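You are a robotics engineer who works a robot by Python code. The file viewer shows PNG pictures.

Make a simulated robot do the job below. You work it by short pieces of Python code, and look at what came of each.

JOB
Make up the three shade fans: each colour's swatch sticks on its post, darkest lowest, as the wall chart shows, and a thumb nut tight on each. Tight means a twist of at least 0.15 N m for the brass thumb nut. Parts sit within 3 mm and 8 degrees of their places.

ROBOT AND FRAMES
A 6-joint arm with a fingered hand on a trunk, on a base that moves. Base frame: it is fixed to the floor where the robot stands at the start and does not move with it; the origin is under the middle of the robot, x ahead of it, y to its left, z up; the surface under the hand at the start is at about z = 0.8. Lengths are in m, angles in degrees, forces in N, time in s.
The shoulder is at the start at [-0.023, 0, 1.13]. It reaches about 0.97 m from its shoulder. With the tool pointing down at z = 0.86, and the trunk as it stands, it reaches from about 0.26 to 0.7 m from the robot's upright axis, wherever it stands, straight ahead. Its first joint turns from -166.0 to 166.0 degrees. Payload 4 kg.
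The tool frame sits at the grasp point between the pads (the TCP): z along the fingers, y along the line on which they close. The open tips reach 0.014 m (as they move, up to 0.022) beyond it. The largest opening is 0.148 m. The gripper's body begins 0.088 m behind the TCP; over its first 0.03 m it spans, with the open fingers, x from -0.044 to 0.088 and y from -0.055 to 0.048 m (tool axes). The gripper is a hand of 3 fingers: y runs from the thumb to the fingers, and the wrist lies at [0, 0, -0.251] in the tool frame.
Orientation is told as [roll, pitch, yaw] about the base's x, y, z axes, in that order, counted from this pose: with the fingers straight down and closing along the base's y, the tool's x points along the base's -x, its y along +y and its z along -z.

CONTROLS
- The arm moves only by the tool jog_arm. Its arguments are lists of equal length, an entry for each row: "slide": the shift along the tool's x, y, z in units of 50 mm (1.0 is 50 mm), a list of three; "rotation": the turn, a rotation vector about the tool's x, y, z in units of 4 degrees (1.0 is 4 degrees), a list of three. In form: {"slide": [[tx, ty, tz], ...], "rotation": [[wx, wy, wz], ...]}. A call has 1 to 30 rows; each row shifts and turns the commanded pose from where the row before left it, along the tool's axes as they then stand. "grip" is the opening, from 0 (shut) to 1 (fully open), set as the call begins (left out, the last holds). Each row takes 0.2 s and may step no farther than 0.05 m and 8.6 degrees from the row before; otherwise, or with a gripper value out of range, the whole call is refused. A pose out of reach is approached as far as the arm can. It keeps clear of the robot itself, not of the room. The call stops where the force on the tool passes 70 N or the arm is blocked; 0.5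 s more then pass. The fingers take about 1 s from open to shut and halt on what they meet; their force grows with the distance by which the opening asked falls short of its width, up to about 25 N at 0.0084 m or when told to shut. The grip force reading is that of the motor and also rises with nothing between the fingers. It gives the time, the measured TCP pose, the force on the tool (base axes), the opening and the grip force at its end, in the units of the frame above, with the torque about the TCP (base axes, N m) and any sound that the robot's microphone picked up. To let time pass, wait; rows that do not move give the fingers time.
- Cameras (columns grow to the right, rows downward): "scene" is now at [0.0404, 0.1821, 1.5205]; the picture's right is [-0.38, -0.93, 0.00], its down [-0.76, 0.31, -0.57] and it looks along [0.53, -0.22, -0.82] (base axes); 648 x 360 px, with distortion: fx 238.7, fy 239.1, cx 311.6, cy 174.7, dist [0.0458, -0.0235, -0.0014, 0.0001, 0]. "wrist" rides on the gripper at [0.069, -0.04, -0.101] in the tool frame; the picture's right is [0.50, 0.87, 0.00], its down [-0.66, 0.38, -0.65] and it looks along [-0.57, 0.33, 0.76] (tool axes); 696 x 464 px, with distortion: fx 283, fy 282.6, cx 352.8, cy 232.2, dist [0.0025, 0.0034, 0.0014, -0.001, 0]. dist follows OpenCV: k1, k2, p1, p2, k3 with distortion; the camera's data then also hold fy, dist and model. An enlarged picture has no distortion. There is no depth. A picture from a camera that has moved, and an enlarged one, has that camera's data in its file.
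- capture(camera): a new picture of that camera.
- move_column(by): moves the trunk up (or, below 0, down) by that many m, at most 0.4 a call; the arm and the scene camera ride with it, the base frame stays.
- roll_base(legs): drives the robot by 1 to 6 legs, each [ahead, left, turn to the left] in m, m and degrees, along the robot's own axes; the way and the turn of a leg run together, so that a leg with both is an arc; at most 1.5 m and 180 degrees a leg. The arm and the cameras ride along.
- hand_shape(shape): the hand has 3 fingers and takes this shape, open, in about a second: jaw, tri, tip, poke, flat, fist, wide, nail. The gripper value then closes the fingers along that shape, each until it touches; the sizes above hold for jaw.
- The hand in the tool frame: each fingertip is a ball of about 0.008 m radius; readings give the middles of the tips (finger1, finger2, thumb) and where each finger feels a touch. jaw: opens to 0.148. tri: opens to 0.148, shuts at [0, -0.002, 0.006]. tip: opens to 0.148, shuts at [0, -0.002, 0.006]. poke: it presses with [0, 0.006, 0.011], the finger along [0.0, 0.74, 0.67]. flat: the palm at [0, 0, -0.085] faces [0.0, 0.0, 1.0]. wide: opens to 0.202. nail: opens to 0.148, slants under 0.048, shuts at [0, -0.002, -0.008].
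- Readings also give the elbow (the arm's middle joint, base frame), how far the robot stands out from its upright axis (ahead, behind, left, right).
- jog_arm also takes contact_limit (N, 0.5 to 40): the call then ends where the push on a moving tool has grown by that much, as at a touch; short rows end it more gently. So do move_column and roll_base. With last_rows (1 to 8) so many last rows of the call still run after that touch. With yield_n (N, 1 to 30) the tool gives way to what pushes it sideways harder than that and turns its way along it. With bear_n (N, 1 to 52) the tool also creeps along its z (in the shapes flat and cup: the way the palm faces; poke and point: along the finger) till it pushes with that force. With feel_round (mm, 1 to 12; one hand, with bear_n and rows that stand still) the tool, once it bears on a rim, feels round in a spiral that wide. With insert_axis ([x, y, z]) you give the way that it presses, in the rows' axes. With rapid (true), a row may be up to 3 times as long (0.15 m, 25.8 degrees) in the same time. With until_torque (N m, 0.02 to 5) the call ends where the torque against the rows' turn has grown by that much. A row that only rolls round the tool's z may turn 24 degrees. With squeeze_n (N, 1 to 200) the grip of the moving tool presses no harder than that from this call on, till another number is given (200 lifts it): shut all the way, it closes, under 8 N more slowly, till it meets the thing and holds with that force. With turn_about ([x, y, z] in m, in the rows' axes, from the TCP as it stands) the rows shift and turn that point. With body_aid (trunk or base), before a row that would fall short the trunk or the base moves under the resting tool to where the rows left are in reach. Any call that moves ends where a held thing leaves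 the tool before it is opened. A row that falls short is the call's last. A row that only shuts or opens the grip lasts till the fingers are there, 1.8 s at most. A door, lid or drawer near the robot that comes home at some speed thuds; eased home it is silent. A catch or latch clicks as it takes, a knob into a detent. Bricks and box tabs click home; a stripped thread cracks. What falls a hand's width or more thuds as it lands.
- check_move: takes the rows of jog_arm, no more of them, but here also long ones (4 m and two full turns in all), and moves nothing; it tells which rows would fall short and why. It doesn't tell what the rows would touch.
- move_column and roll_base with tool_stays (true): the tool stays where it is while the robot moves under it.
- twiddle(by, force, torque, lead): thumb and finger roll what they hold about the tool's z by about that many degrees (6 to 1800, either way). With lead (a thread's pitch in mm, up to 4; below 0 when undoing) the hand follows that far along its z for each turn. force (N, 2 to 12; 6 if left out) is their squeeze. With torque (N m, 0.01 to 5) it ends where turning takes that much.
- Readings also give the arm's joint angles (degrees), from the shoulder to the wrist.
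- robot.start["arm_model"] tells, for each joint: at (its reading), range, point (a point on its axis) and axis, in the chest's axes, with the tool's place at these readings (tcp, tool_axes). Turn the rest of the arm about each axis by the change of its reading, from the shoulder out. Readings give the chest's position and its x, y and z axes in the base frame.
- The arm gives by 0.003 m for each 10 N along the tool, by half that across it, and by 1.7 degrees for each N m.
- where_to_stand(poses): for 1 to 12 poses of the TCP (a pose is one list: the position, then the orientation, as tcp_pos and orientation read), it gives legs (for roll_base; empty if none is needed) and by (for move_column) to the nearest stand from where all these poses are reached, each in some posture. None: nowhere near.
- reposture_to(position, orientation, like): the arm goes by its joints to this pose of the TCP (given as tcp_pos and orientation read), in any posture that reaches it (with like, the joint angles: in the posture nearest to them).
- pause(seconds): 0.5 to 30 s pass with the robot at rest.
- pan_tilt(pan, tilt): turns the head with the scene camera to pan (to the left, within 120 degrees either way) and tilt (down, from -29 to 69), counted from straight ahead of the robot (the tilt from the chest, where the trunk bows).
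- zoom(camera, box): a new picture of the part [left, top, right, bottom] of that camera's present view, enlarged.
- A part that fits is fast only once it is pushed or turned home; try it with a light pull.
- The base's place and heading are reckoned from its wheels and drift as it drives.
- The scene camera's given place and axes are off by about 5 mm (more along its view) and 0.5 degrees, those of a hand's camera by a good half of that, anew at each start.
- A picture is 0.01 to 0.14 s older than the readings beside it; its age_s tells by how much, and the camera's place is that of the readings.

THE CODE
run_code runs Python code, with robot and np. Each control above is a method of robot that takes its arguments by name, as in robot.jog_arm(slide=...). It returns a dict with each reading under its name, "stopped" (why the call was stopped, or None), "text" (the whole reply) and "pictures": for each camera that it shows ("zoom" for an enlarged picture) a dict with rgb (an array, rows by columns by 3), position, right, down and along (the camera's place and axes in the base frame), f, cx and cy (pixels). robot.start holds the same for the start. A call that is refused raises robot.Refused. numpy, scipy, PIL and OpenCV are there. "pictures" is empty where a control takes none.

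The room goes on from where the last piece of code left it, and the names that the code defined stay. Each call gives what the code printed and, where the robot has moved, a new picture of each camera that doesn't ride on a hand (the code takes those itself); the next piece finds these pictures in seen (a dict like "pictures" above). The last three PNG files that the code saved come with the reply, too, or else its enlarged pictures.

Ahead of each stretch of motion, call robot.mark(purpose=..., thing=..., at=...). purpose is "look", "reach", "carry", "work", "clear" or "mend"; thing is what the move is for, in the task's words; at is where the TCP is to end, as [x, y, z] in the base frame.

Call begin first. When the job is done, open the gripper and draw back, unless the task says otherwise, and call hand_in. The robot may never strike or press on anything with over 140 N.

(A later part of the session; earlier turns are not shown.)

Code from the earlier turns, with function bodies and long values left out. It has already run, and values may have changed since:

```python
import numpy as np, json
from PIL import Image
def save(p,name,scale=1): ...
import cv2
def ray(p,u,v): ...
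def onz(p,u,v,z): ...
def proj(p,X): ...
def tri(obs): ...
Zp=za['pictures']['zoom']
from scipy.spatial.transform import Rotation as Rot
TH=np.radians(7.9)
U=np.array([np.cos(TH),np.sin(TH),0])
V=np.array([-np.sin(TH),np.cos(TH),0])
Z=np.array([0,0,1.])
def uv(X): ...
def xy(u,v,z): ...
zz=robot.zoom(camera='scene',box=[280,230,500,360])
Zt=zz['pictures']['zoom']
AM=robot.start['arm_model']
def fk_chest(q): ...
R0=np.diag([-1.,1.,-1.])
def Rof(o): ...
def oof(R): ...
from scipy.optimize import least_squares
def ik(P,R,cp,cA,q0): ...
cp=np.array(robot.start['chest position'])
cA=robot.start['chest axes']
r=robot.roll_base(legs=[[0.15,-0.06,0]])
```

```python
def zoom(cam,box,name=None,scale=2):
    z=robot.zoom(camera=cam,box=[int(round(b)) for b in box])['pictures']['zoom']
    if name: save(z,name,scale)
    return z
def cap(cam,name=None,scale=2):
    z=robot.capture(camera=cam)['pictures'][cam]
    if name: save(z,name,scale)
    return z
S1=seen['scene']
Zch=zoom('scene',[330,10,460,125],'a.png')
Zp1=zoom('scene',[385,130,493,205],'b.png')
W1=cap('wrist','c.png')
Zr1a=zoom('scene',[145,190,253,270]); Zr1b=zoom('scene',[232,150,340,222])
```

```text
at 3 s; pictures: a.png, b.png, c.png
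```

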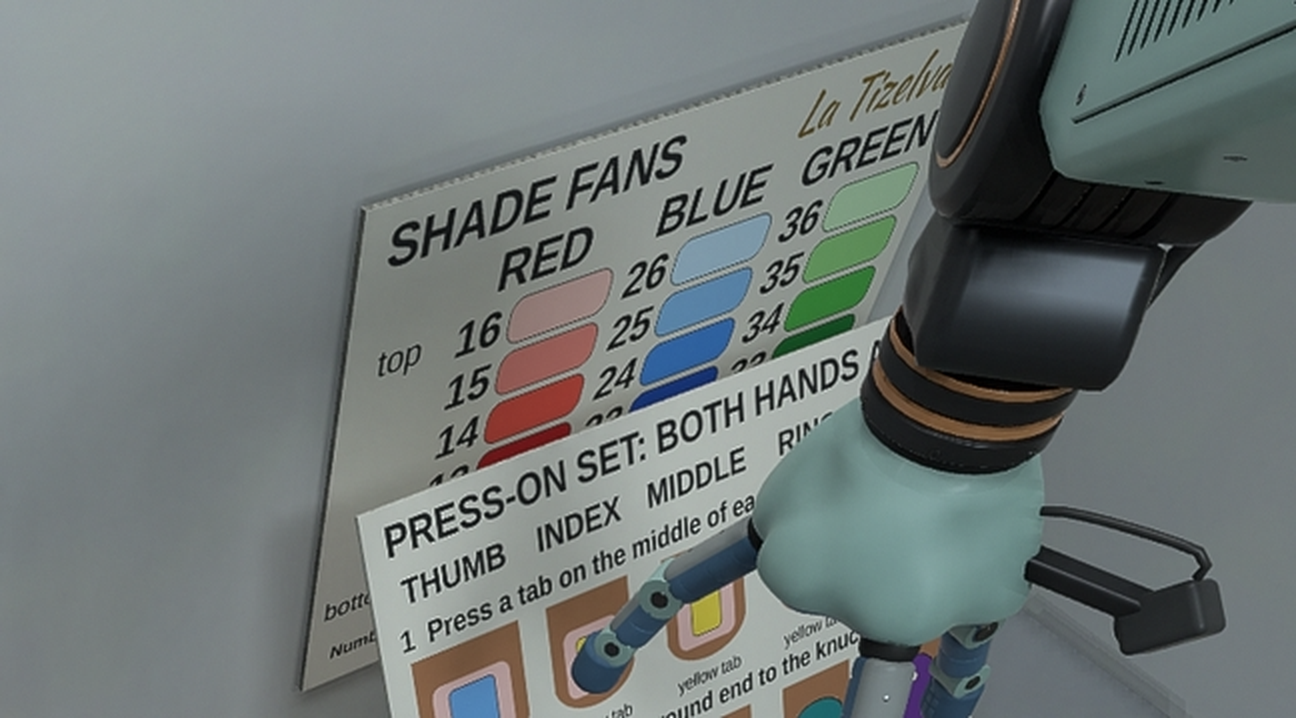

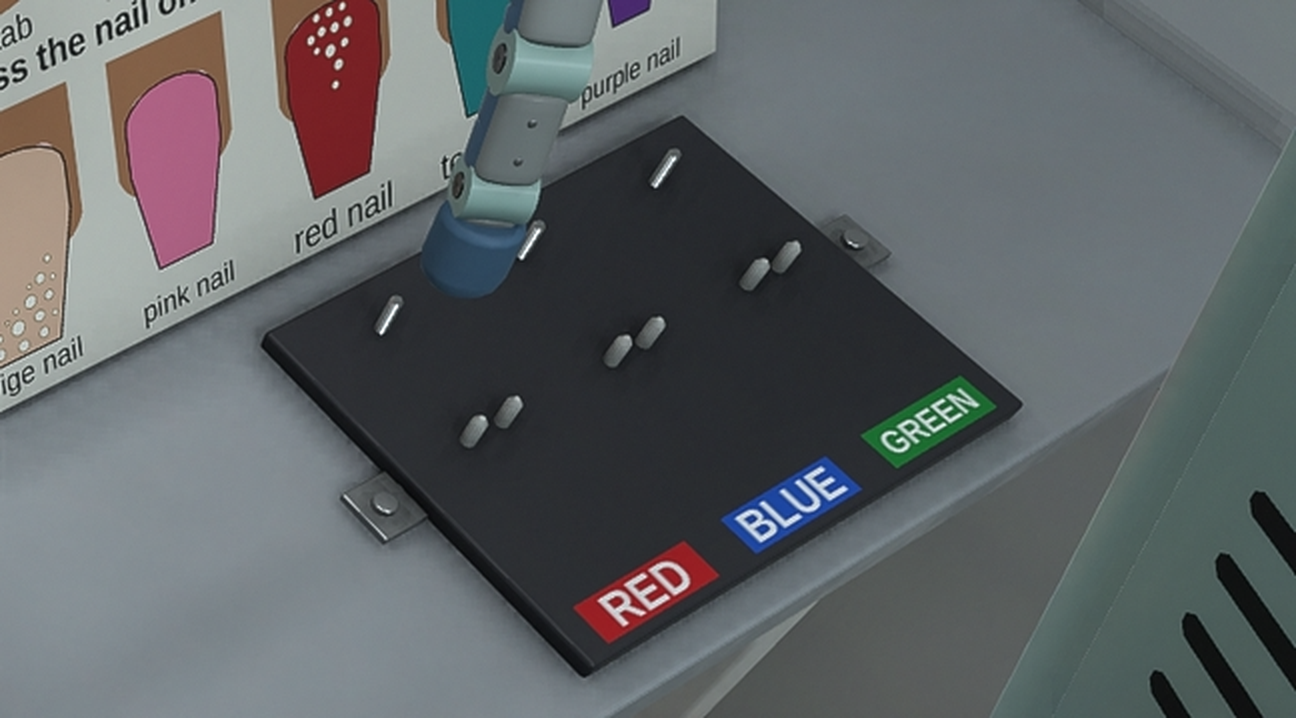

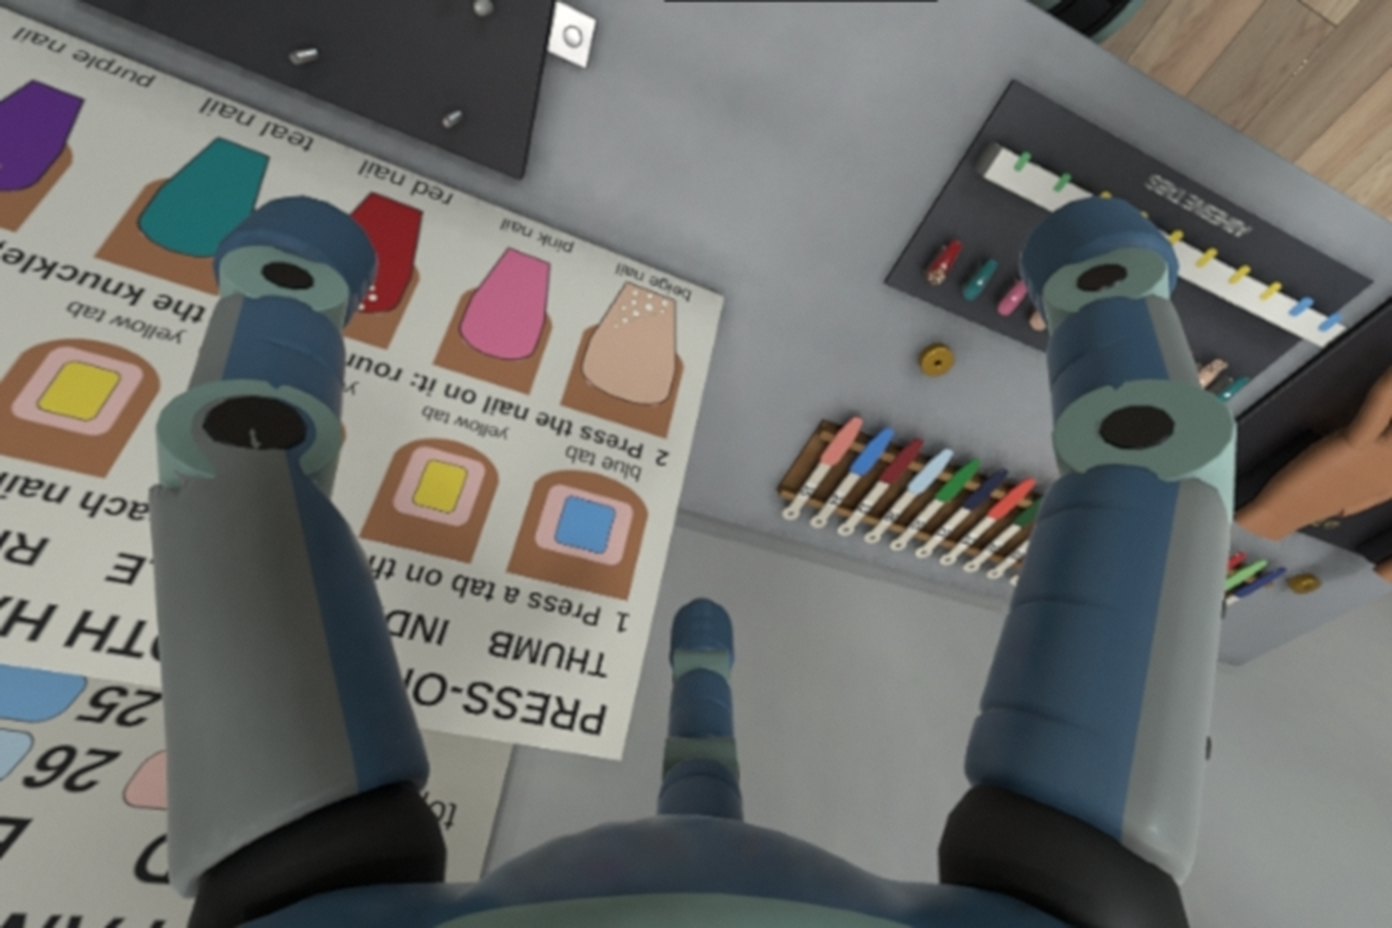

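```python
last=r
def pose(): return np.array(last['tcp_pos'],float), Rof(last['orientation'])
def Ryaw(y): return Rof([0,0,y])
def rows_from(P0,Rc,pts):
    S=[];Wr=[]
    for P,R in pts:
        S.append((Rc.T@(P-P0)/0.05).tolist())
        Wr.append((np.degrees(Rot.from_matrix(Rc.T@R).as_rotvec())/4).tolist())
        P0,Rc=P,R
    return S,Wr
def brief(r):
    print('t',r['time'],'uvz',uv(r['tcp_pos']),'ori',r['orientation'],'F',r['force'],'T',r['ft_torque'],'gap',r['finger_gap'],'gf',r['gripper_force'],'stop',r['stopped'])
    print('   tips',r['fingertips'],{k:v for k,v in r.items() if k not in ('stopped', 'text', 'time', 'tcp_pos', 'orientation', 'force', 'ft_torque', 'finger_gap', 'gripper_force', 'shape', 'fingertips', 'joint angles', 'elbow', 'trunk travel left (down, up)', 'robot x, y, heading', 'stands out', 'chest position', 'chest axes', 'head pan, tilt', 'pictures')})
def jog(S,Wr=None,quiet=False,**kw):
    global last
    if Wr is None: Wr=[[0,0,0]]*len(S)
    r=robot.jog_arm(slide=S,rotation=Wr,**kw); last=r
    if not quiet: brief(r)
    return r
from scipy.interpolate import CubicSpline, PchipInterpolator
def plan(wps,Rt=None,step=0.04,astep=7.5,ease=True,n=None,rotvec=None,smooth=0.03):
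    """flowing path through way points (corners rounded), turn spread over the way"""
    P0,Rc=pose()
    pts=np.array([P0]+[np.array(w,float) for w in wps])
    # round the corners with quadratic curves
    dense=[pts[0]]
    for i in range(1,len(pts)-1):
        a,b,c=pts[i-1],pts[i],pts[i+1]
        d1=min(smooth,np.linalg.norm(b-a)*(0.5 if i>1 else 0.7)); d2=min(smooth*2,np.linalg.norm(c-b)*0.5)
        p1=b+(a-b)/max(np.linalg.norm(a-b),1e-9)*d1; p2=b+(c-b)/max(np.linalg.norm(c-b),1e-9)*d2
        for t in np.linspace(0,1,12): dense.append((1-t)**2*p1+2*t*(1-t)*b+t*t*p2)
    dense.append(pts[-1]); dense=np.array(dense)
    s=np.r_[0,np.cumsum(np.linalg.norm(np.diff(dense,axis=0),axis=1))]; L=s[-1]
    if Rt is None: Rt=Rc
    rv=Rot.from_matrix(Rc.T@Rt).as_rotvec() if rotvec is None else np.radians(rotvec)
    ang=np.degrees(np.linalg.norm(rv))
    def prof(n):
        wv=np.ones(n)
        if ease and n>=3:
            wv[0]=0.45; wv[-1]=0.4
            if n>=6: wv[0]=0.3; wv[1]=0.7; wv[-1]=0.25; wv[-2]=0.65
        return wv/wv.sum()
    if n is None:
        n=1
        while prof(n).max()*L>step or prof(n).max()*ang>astep: n+=1
    f=np.cumsum(prof(n))
    out=[]
    for t in f:
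        P=np.array([np.interp(t*L,s,dense[:,k]) for k in range(3)])
        out.append((P,Rc@Rot.from_rotvec(rv*t).as_matrix()))
    return rows_from(P0,Rc,out)
def go(wps,Rt=None,step=0.04,astep=7.5,ease=True,n=None,rotvec=None,smooth=0.03,hold=0,**kw):
    S,Wr=plan(wps,Rt,step,astep,ease,n,rotvec,smooth)
    S+= [[0,0,0]]*hold; Wr+=[[0,0,0]]*hold
    return jog(S,Wr,**kw)
def mark(pu,th,P): robot.mark(purpose=pu,thing=th,at=[round(float(a),4) for a in P])
print(uv(last['tcp_pos']))
Pm=xy(0.52,-0.12,1.02)
mark('reach','swatch stick 11',Pm)
go([Pm],Ryaw(-86),grip=0.2)
W2=cap('wrist','c.png')
```

```text
[ 0.4484 -0.3489  1.0853]
t 6.0 uvz [ 0.5193 -0.1193  1.0207] ori [0.2, 0.1, -85.7] F [-0.3, 0.5, 0.9] T [0.0, -0.02, 0.02] gap 0.0297 gf 0.1 stop None
   tips [[0.0202, 0.0118, -0.0075], [-0.0198, 0.0108, -0.0083], [0.0005, -0.0224, -0.008]] {"joints allow a turn about the tool's z of": [170.0, -170.0]}
at 6 s; pictures: scene, c.png
```

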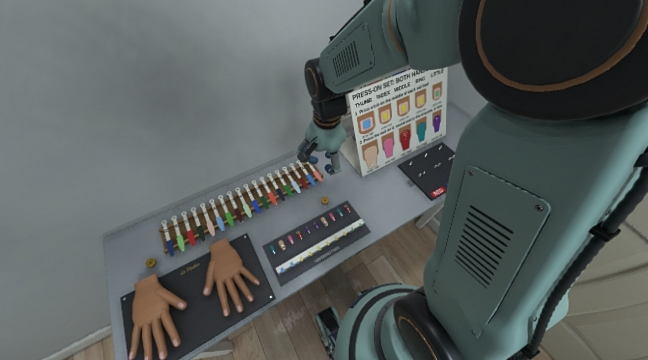

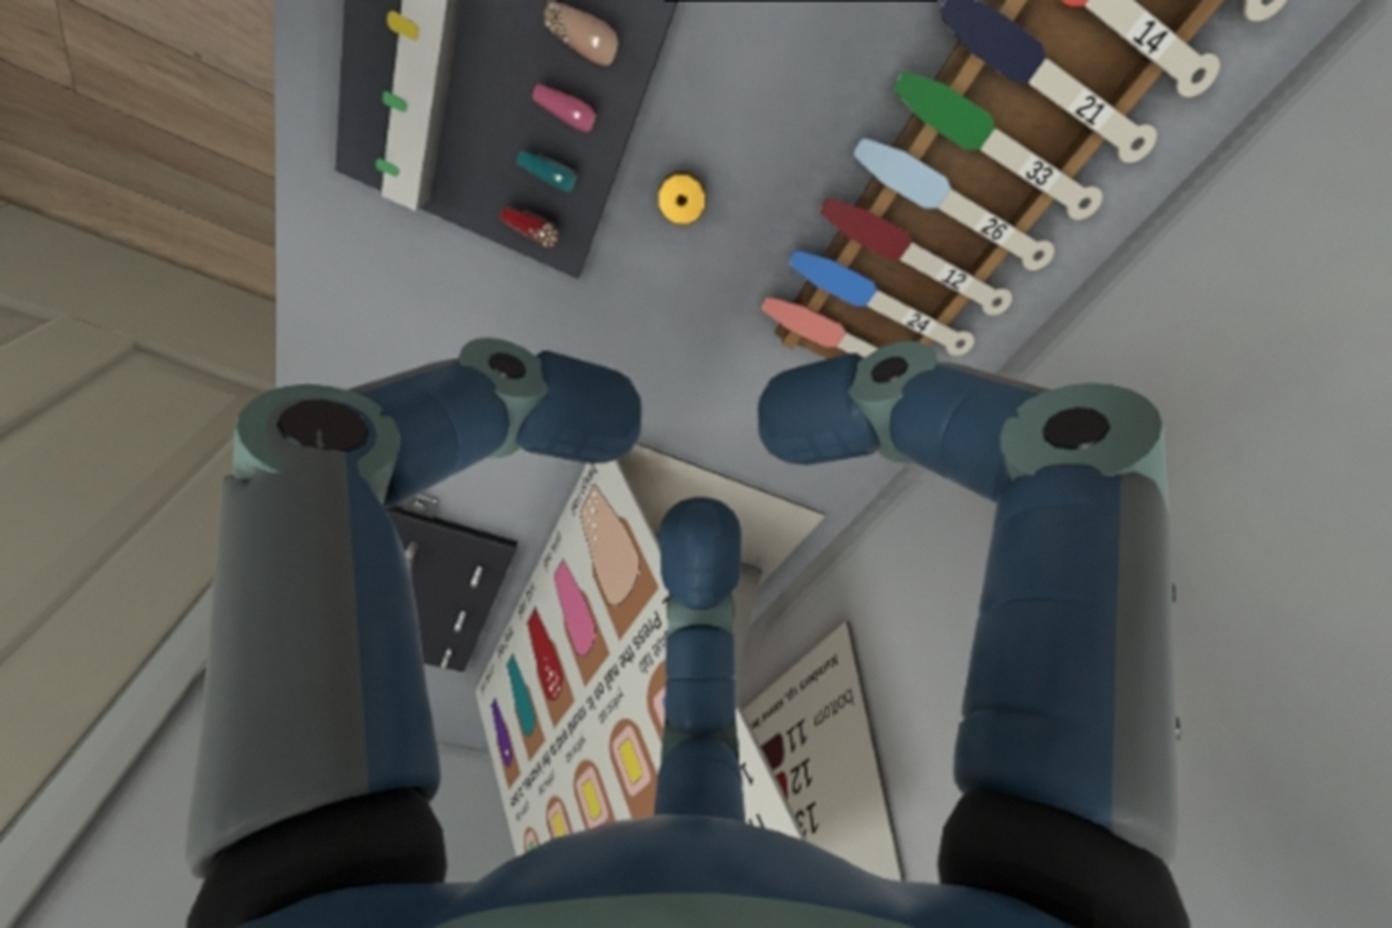

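```python
z=zoom('wrist',[345,300,465,440]); Image.fromarray(z['rgb']).rotate(180).resize((z['rgb'].shape[1]*2,z['rgb'].shape[0]*2),Image.LANCZOS).save('a.png')
Zf=zoom('scene',[280,125,370,185],'b.png')
Zf2=zoom('wrist',[215,155,485,335],'c.png')
print(last['text'])
```

```text
time: 6.0
tcp_pos: [0.5308, -0.0468, 1.0207]
orientation: [0.2, 0.1, -85.7]
force: [-0.3, 0.5, 0.9]
ft_torque: [0.0, -0.02, 0.02]
finger_gap: 0.0297
gripper_force: 0.1
shape: nail
fingertips: [[0.0202, 0.0118, -0.0075], [-0.0198, 0.0108, -0.0083], [0.0005, -0.0224, -0.008]]
joint angles: [-1.6, 7.0, 0.0, 119.4, -0.2, 46.1, -2.5]
elbow: [0.2571, -0.0567, 1.4838]
joints allow a turn about the tool's z of: [170.0, -170.0]
trunk travel left (down, up): [-0.279, 0.038]
robot x, y, heading: [0.1498, -0.0571, 0.1]
stands out: [0.433, 0.275, 0.353, 0.26]
chest position: [0.0941, -0.0598, 1.1337]
chest axes: [[0.9918, 0.0017, -0.1281], [-0.0017, 1.0, 0.0], [0.1281, 0.0002, 0.9918]]
head pan, tilt: [-22.2, 55.3]
at 6 s; pictures: a.png, b.png, c.png
```

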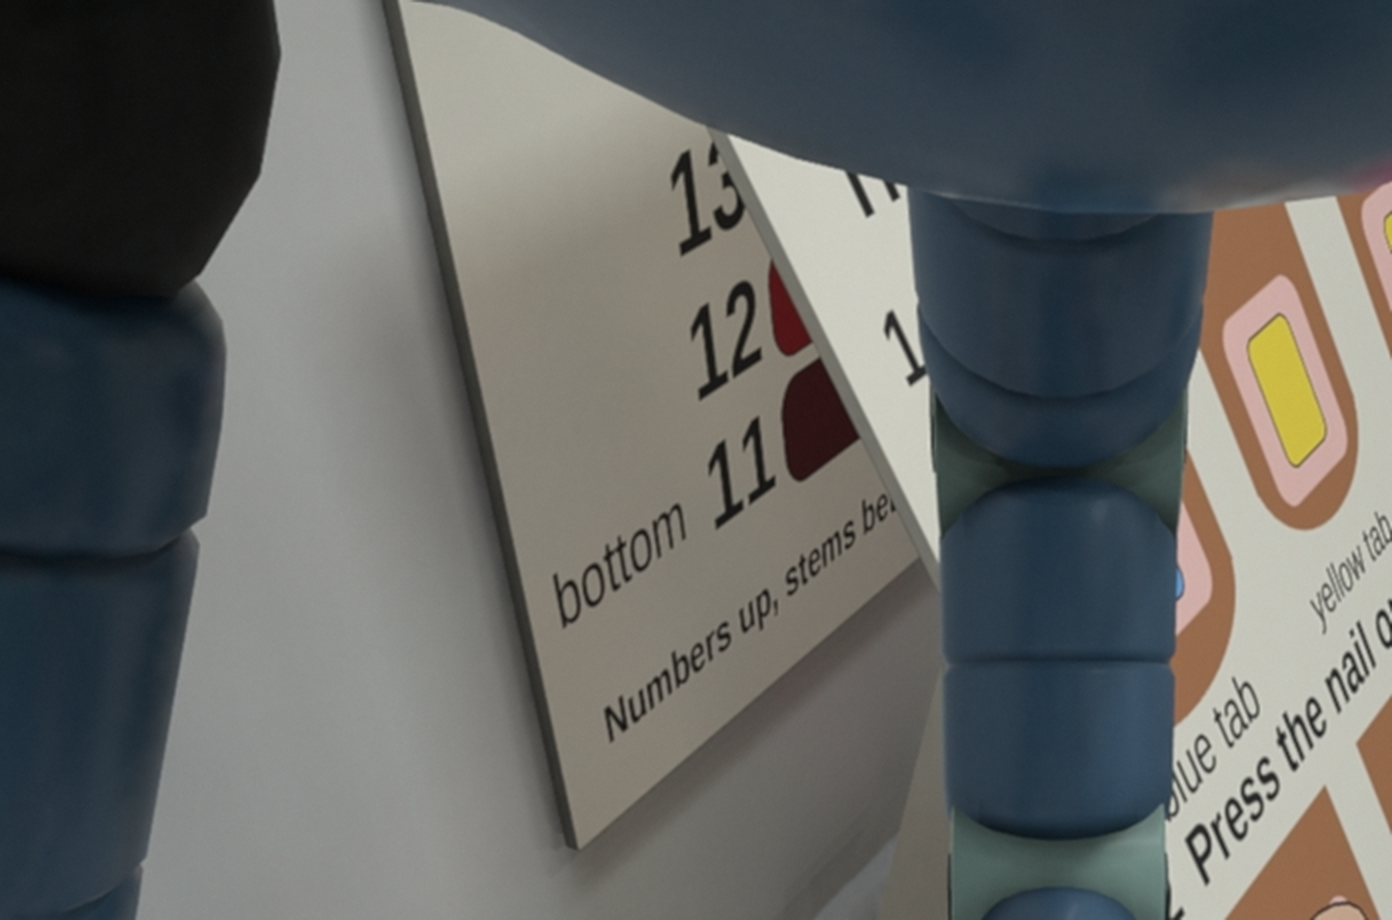

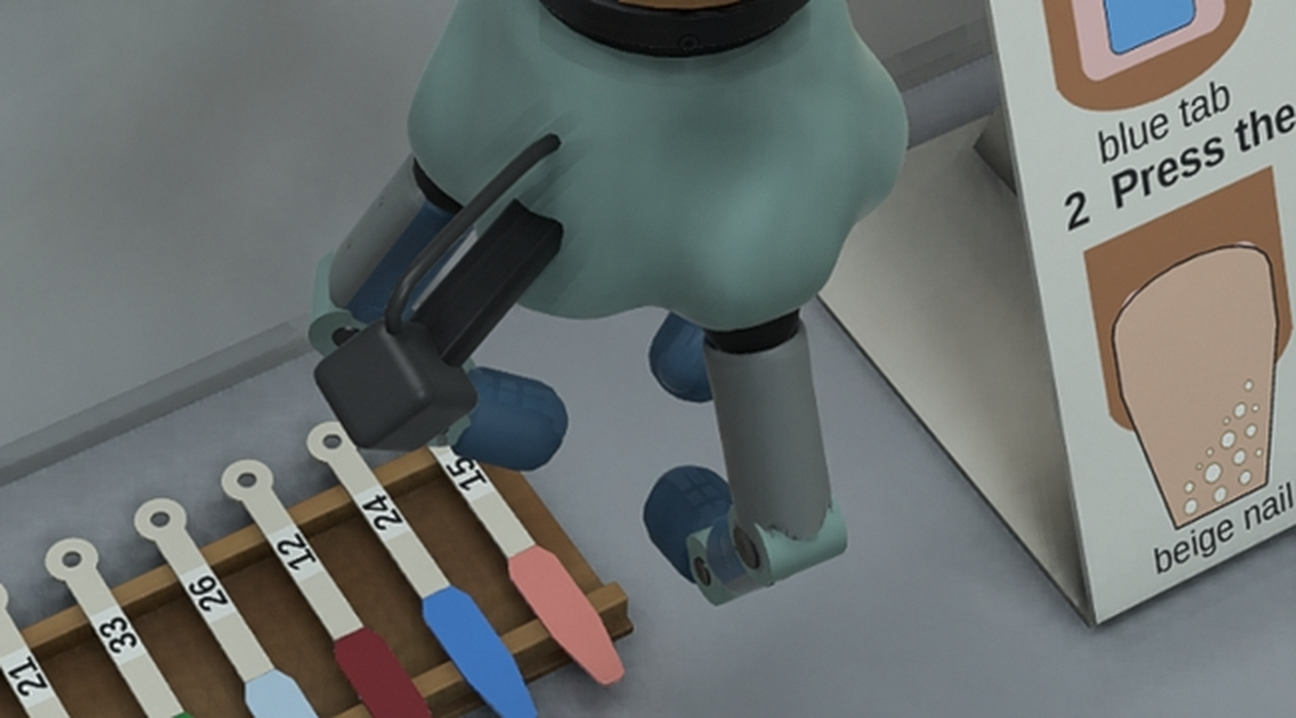

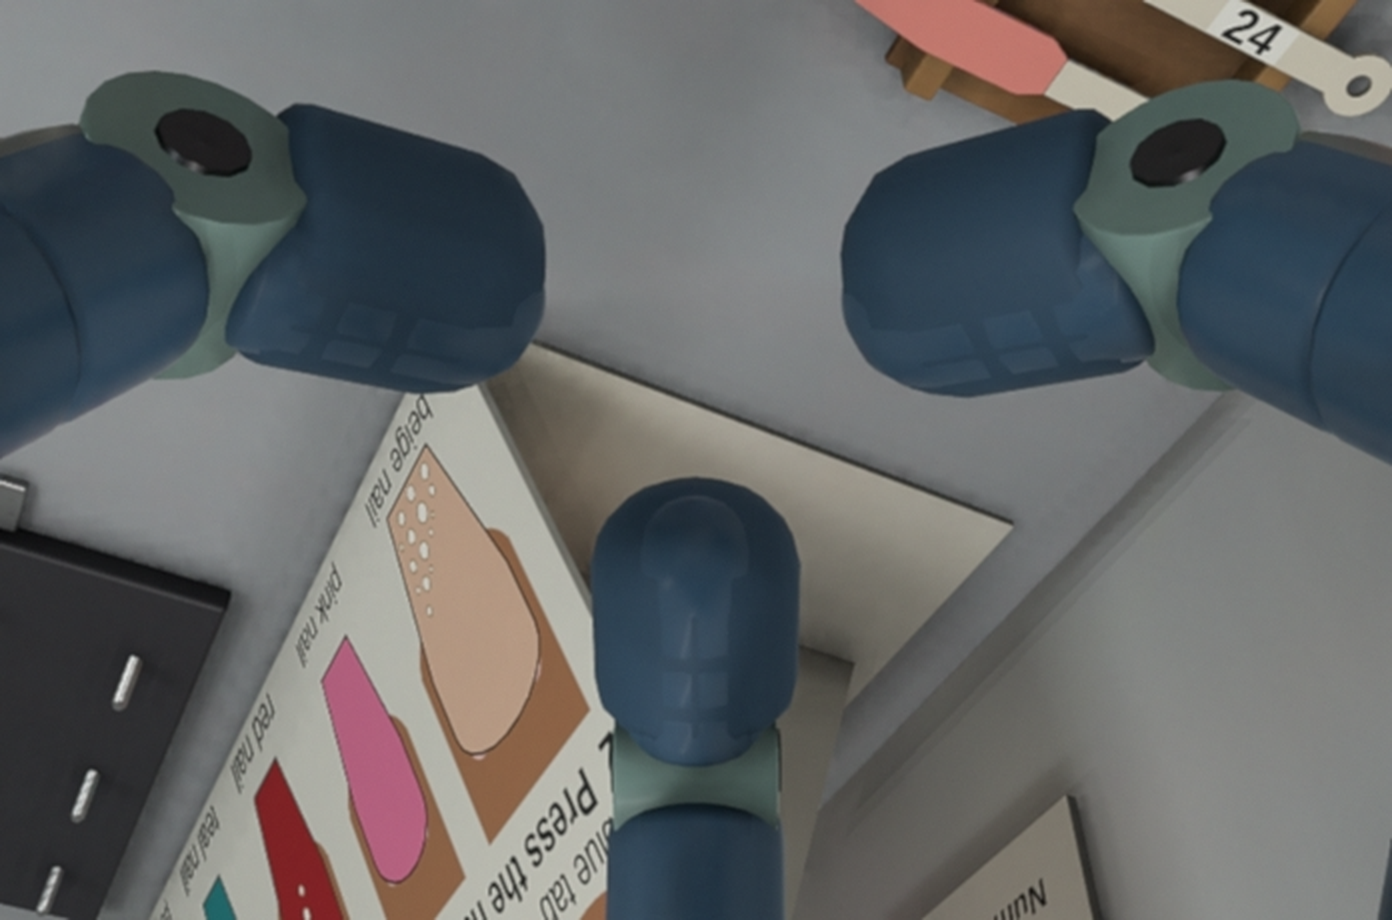

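```python
def tocam_tool(p,P,R):
    q=dict(p); q['position']=R.T@(np.array(p['position'])-P)
    for k in('right','down','along'): q[k]=R.T@np.array(p[k])
    return q
P,R=pose(); T2=tocam_tool(W2,P,R); print({k:v for k,v in T2.items() if k!='rgb'})
print(proj(T2,last['fingertips'])*2)
for nm,px in dict(dip=(507,366),pip=(322,428)).items():
    o,d=ray(T2,px[0]/2,px[1]/2)
    for x0 in (0.008,0.010): print(nm,o+d*(x0-o[0])/d[0])
Zs=zoom('wrist',[370,0,630,185],'a.png')
def ortho(p,z,u0,u1,v0,v1,res=0.0002,name=None,grid=0.01):
    us=np.arange(u1,u0,-res); vs=np.arange(v1,v0,-res)
    UU,VV=np.meshgrid(us,vs,indexing='ij')
    X=UU.reshape(-1,1)*U+VV.reshape(-1,1)*V+z*Z
    Xc=X-p['position']; c=np.stack([Xc@p['right'],Xc@p['down'],Xc@p['along']],1)
    x=c[:,0]/c[:,2]; y=c[:,1]/c[:,2]
    if 'dist' in p:
        k1,k2,p1,p2,k3=p['dist']; r2=x*x+y*y; k=1+k1*r2+k2*r2*r2
        x,y=x*k+2*p1*x*y+p2*(r2+2*x*x),y*k+p1*(r2+2*y*y)+2*p2*x*y
    mx=(x*p['f']+p['cx']).reshape(UU.shape).astype(np.float32); my=(y*p.get('fy',p['f'])+p['cy']).reshape(UU.shape).astype(np.float32)
    im=cv2.remap(np.ascontiguousarray(p['rgb']),mx,my,cv2.INTER_CUBIC)
    if name:
        g=im.copy()
        if grid:
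            for u in np.arange(np.ceil(u0/grid)*grid,u1,grid):
                yy=int(round((u1-u)/res)); cv2.line(g,(0,yy),(12,yy),(255,255,0),1); cv2.putText(g,'%.3f'%u,(14,yy+4),0,0.4,(255,255,0),1)
                for v in np.arange(np.ceil(v0/grid)*grid,v1,grid):
                    xx=int(round((v1-v)/res)); cv2.circle(g,(xx,yy),1,(255,0,255),-1)
            for v in np.arange(np.ceil(v0/grid)*grid,v1,grid):
                xx=int(round((v1-v)/res)); cv2.line(g,(xx,0),(xx,12),(255,255,0),1); cv2.putText(g,'%.3f'%v,(xx-20,24),0,0.35,(255,255,0),1)
        Image.fromarray(g).save(name)
    return im
_=ortho(Zs,0.817,0.56,0.72,-0.19,0.0,name='b.png')
```

```text
{'position': array([ 0.0684, -0.0392, -0.1023]), 'right': array([0.4988, 0.8667, 0.0015]), 'down': array([-0.6555,  0.3783, -0.6537]), 'along': array([-0.5672,  0.3251,  0.7568]), 'f': 283.0, 'cx': 352.8, 'cy': 232.2, 'fy': 282.6, 'dist': array([ 0.0025,  0.0034,  0.0014, -0.001 ,  0.    ]), 'model': 'radial', 'age_s': 0.099}
[[804.9006 410.4468]
 [703.5076 527.3724]
 [611.5974 411.7364]]
dip [ 0.008  -0.0435 -0.0186]
dip [ 0.01   -0.0434 -0.0213]
pip [ 0.008  -0.0592 -0.0463]
pip [ 0.01   -0.0586 -0.0482]
at 6 s; pictures: a.png, b.png
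```

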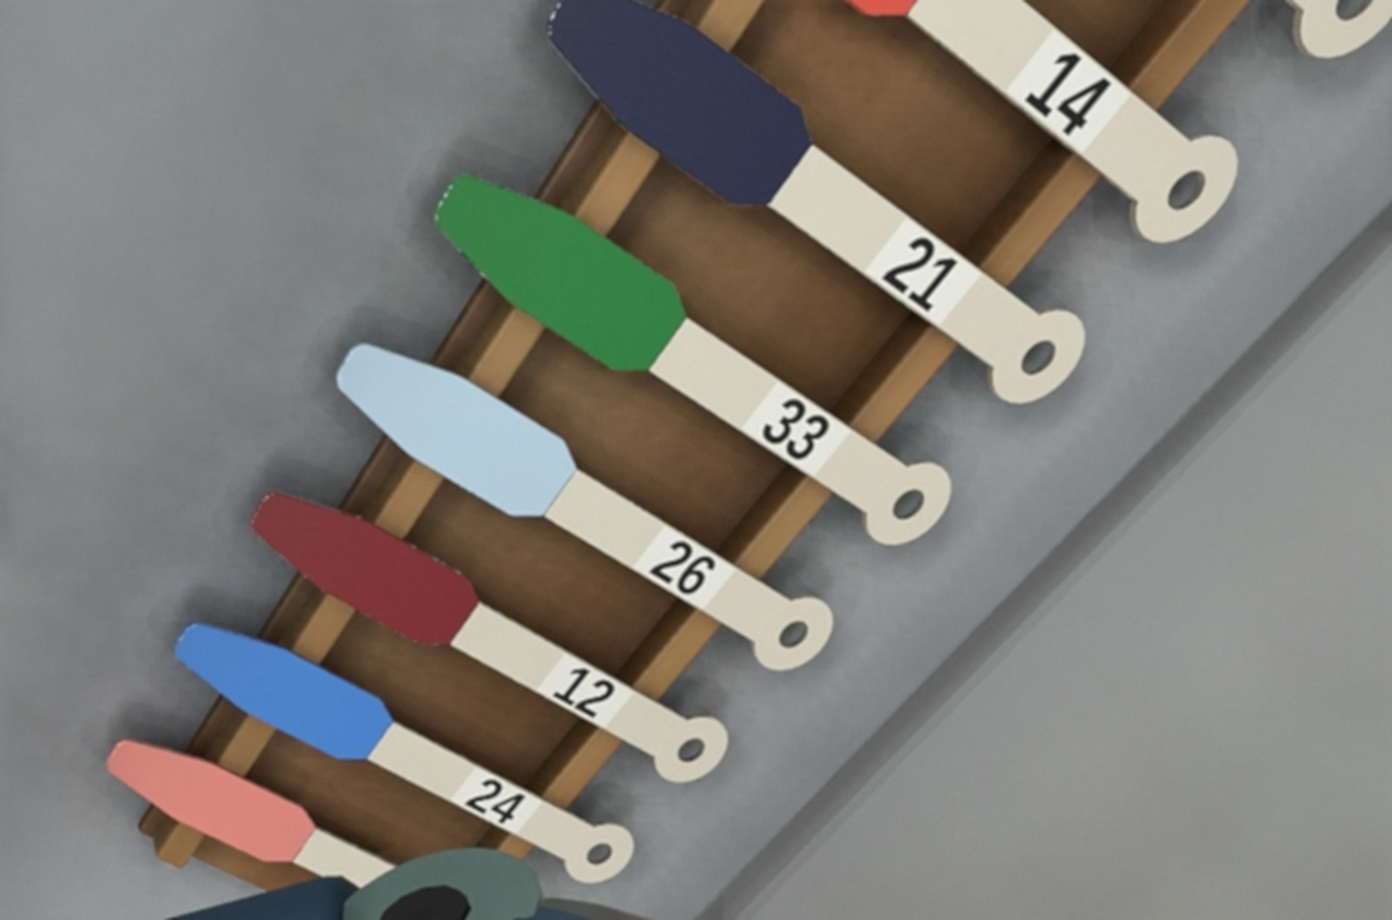

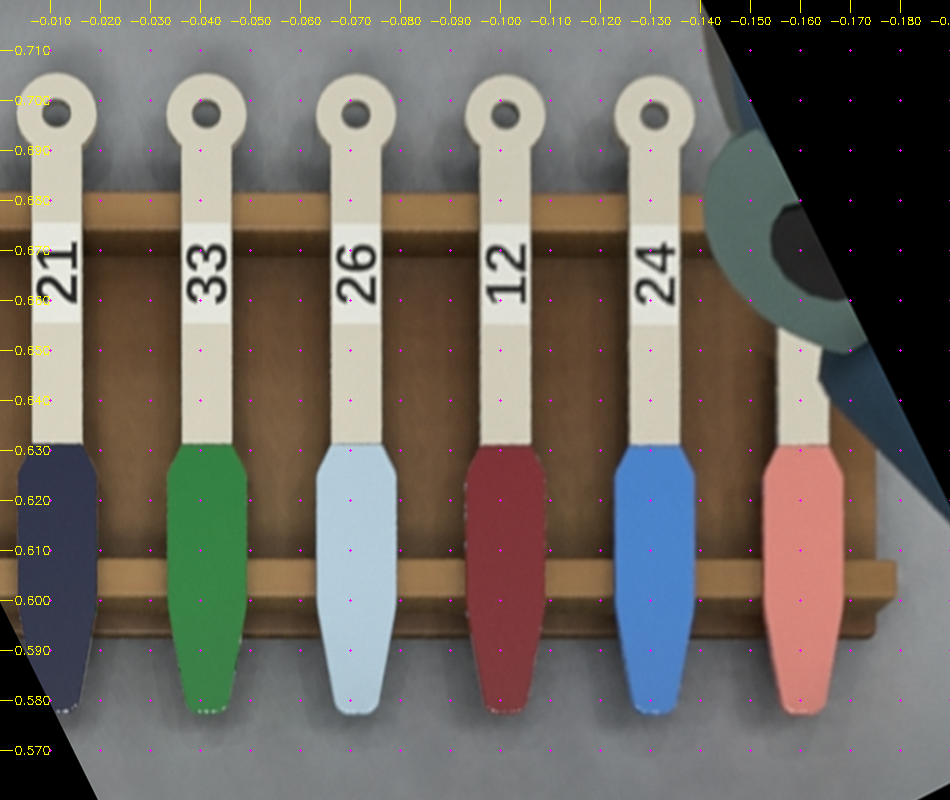

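```python
X,e=tri([(W2,848/2,622/2),(Zch,301/2,690/2)]); print('wall chart corner',uv(X),e)
X,e=tri([(W2,823/2,517/2),(S1,334.5,143)]); print('stand back corner',uv(X),e)
Zq=zoom('wrist',[190,235,290,345],'a.png')
for nm,px in dict(rp=(383,331),gp=(658,185),g1=(469,443),g2=(504,423),g3=(613,363),g4=(646,345),g5=(749,287),g6=(781,269)).items():
    print(nm,uv(onz(Zp1,px[0]/2,px[1]/2,0.812)))
for nm,px in dict(back1=(1010,372),back2=(1370,20),back3=(850,520)).items():
    print(nm,uv(onz(W2,px[0]/2,px[1]/2,0.80)))
Zg=zoom('scene',[85,195,175,275],'b.png')
_=ortho(Zp1,0.812,0.31,0.53,-0.70,-0.43,res=0.00025,name='c.png')
```

```text
wall chart corner [ 0.7739 -0.3632  0.8508] [0.00033989827061809303, 0.0003398982706179444]
stand back corner [ 0.7316 -0.3185  0.7864] [0.0010515314858654291, 0.001051531485865276]
rp [ 0.4844 -0.4877  0.812 ]
gp [ 0.4842 -0.6355  0.812 ]
g1 [ 0.4292 -0.4788  0.812 ]
g2 [ 0.4294 -0.4967  0.812 ]
g3 [ 0.4291 -0.5529  0.812 ]
g4 [ 0.4289 -0.5703  0.812 ]
g5 [ 0.429  -0.6266  0.812 ]
g6 [ 0.4291 -0.6444  0.812 ]
back1 [ 0.7535 -0.1368  0.8   ]
back2 [0.7581 0.0684 0.8   ]
back3 [ 0.7424 -0.3003  0.8   ]
at 6 s; pictures: a.png, b.png, c.png
```

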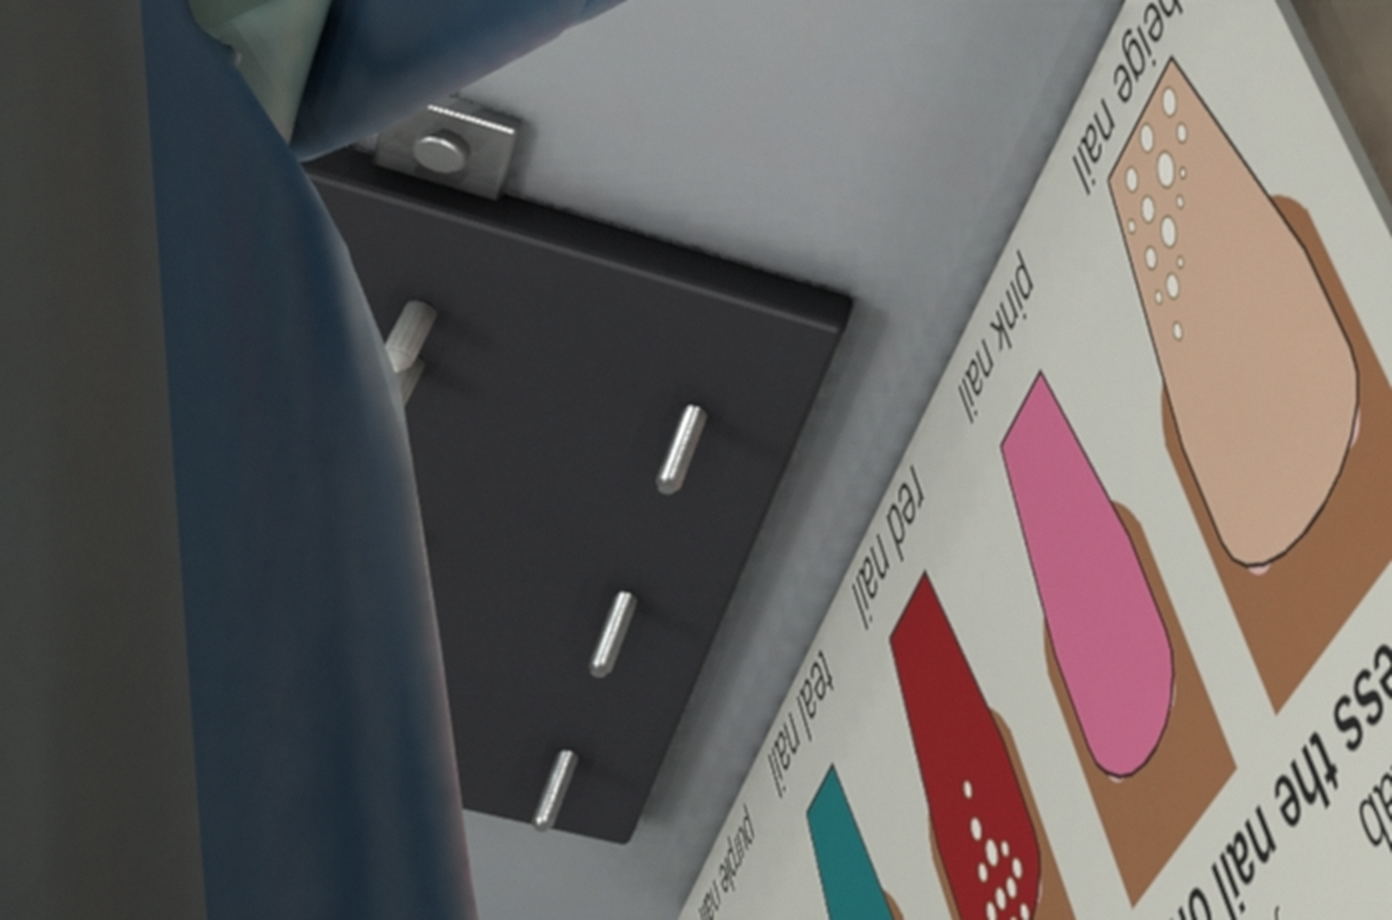

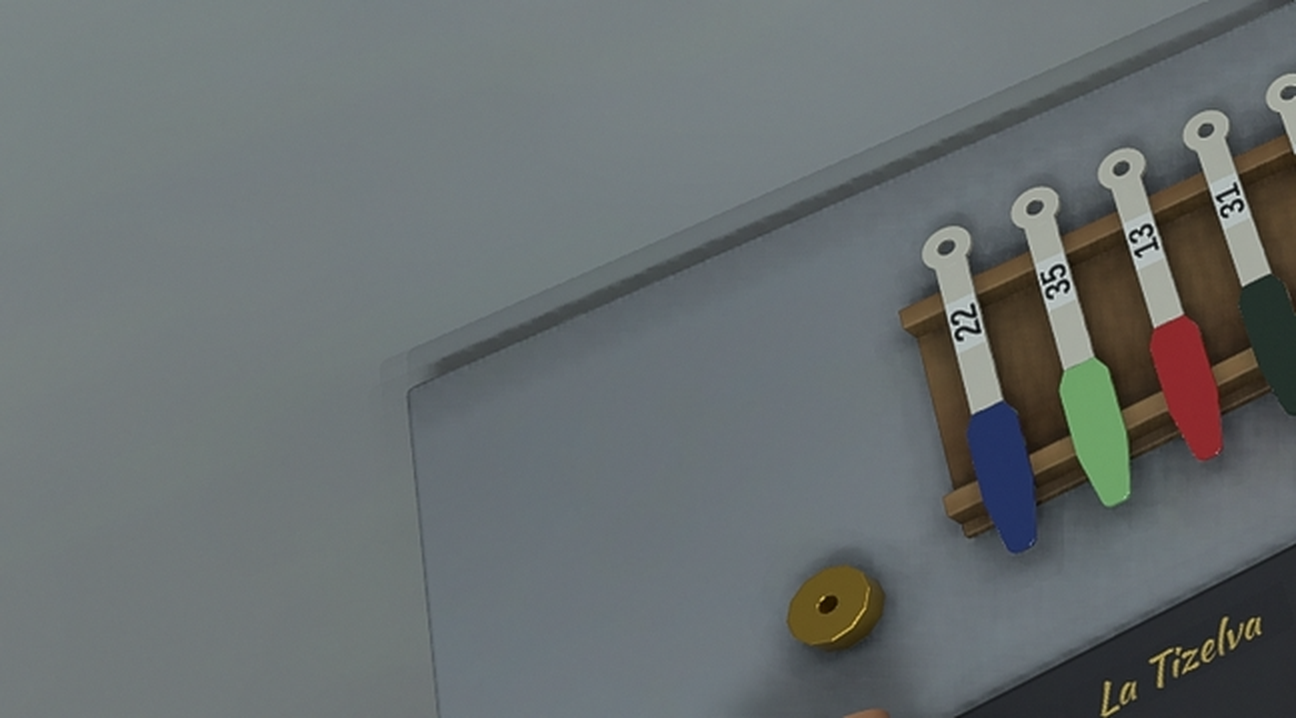

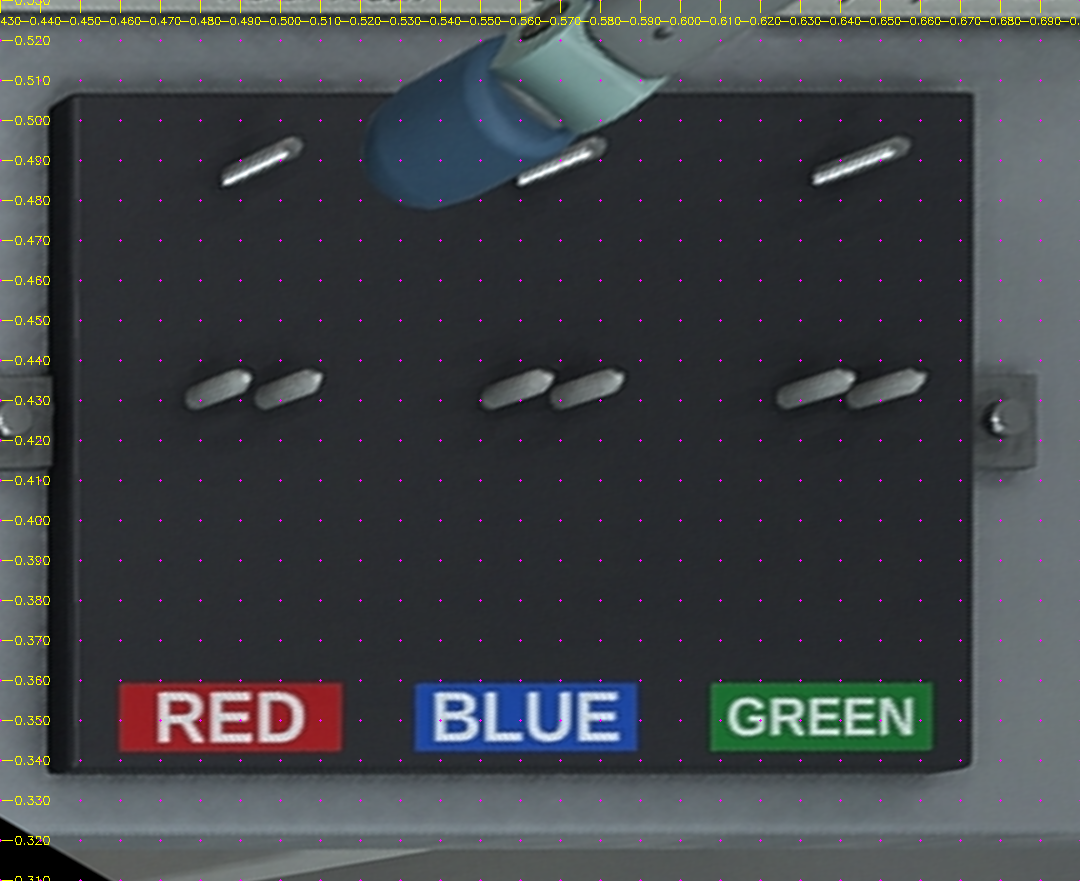

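```python
YAW=-172.1
Pm=xy(0.655,0.136,0.875)
mark('reach','swatch stick 11',Pm)
go([Pm],Ryaw(YAW),grip=0.17)
print(last['stands out'],last['joint angles'],last['tcp_pos'],last['robot x, y, heading'])
W3=cap('wrist','a.png')
P,R=pose(); print({k:v for k,v in tocam_tool(W3,P,R).items() if k!='rgb'})
```

```text
t 9.1 uvz [0.6531 0.1354 0.8734] ori [0.0, -0.5, -172.3] F [0.8, -0.4, 0.3] T [0.0, 0.04, 0.0] gap 0.025 gf 0.0 stop None
   tips [[0.0177, 0.0101, -0.0078], [-0.0183, 0.0106, -0.008], [0.0001, -0.0207, -0.0078]] {"joints allow a turn about the tool's z of": [50.0, -280.0]}
[0.573, 0.275, 0.355, 0.26] [-29.2, 43.3, 0.0, 85.3, -4.8, 45.4, 114.8] [0.6283, 0.2239, 0.8734] [0.1498, -0.0571, 0.1]
{'position': array([ 0.0698, -0.0395, -0.1037]), 'right': array([ 0.5011,  0.8654, -0.0006]), 'down': array([-0.6556,  0.379 , -0.6531]), 'along': array([-0.565 ,  0.3276,  0.7573]), 'f': 283.0, 'cx': 352.8, 'cy': 232.2, 'fy': 282.6, 'dist': array([ 0.0025,  0.0034,  0.0014, -0.001 ,  0.    ]), 'model': 'radial', 'age_s': 0.107}
at 9 s; pictures: scene, a.png
```

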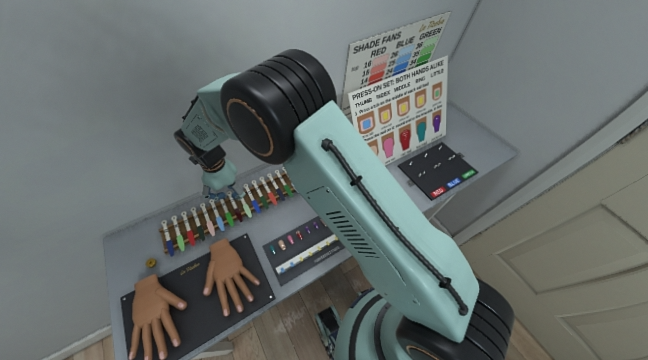

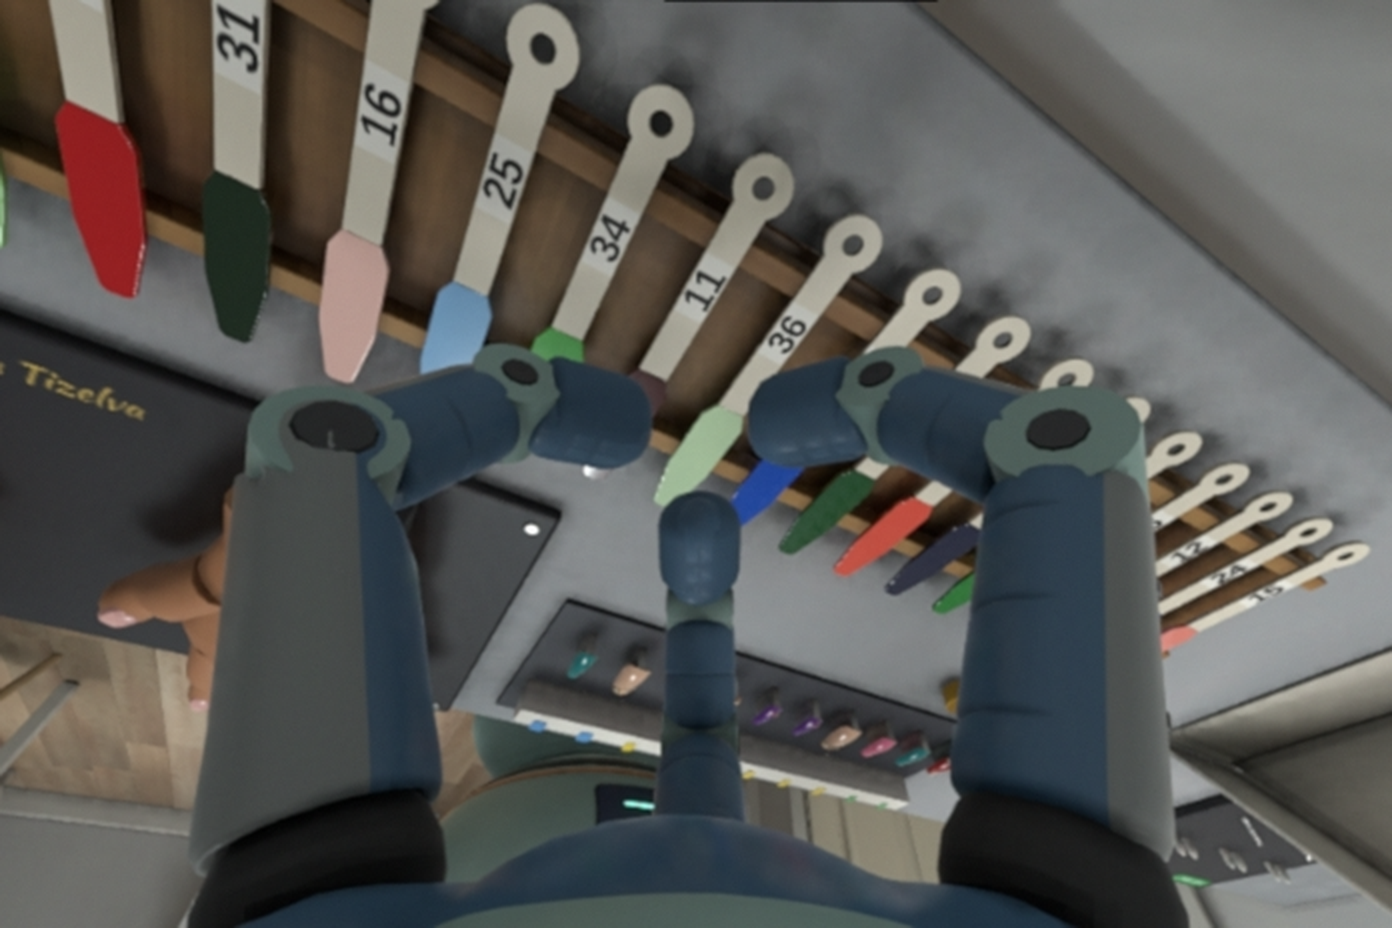

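```python
Z3=zoom('scene',[400,95,530,215],'a.png')
Z4=zoom('scene',[170,135,270,215],'b.png')
Z5=zoom('wrist',[560,250,696,464],'c.png')
# camera housing in the tool frame from the earlier scene zooms
Ta=tocam_tool(Zp,np.array(robot.start['tcp_pos']),Rof(robot.start['orientation']))
Tb=tocam_tool(Zf,np.array([0.5308,-0.0468,1.0207]),Rof([0.2,0.1,-85.7]))
print(proj(Ta,[[0.069,-0.04,-0.101],[0.088,-0.05,-0.12],[0.1,-0.05,-0.12]])*2, proj(Tb,[[0.069,-0.04,-0.101],[0.088,-0.05,-0.12],[0.1,-0.05,-0.12]])*2)
for px in [(914,0),(1100,165),(1390,430)]: print(uv(onz(W3,px[0]/2,px[1]/2,0.80)),uv(onz(W3,px[0]/2,px[1]/2,0.79)))
```

```text
[[ 828.93    300.0739]
 [1009.0378  269.1084]
 [1061.1469  311.7266]] [[398.8539 414.4573]
 [319.5454 425.8494]
 [253.9977 450.9931]]
[0.7439 0.1289 0.8   ] [0.745  0.1263 0.79  ]
[0.7431 0.058  0.8   ] [0.7442 0.0513 0.79  ]
[ 0.7386 -0.1225  0.8   ] [ 0.7394 -0.1393  0.79  ]
at 9 s; pictures: a.png, b.png, c.png
```

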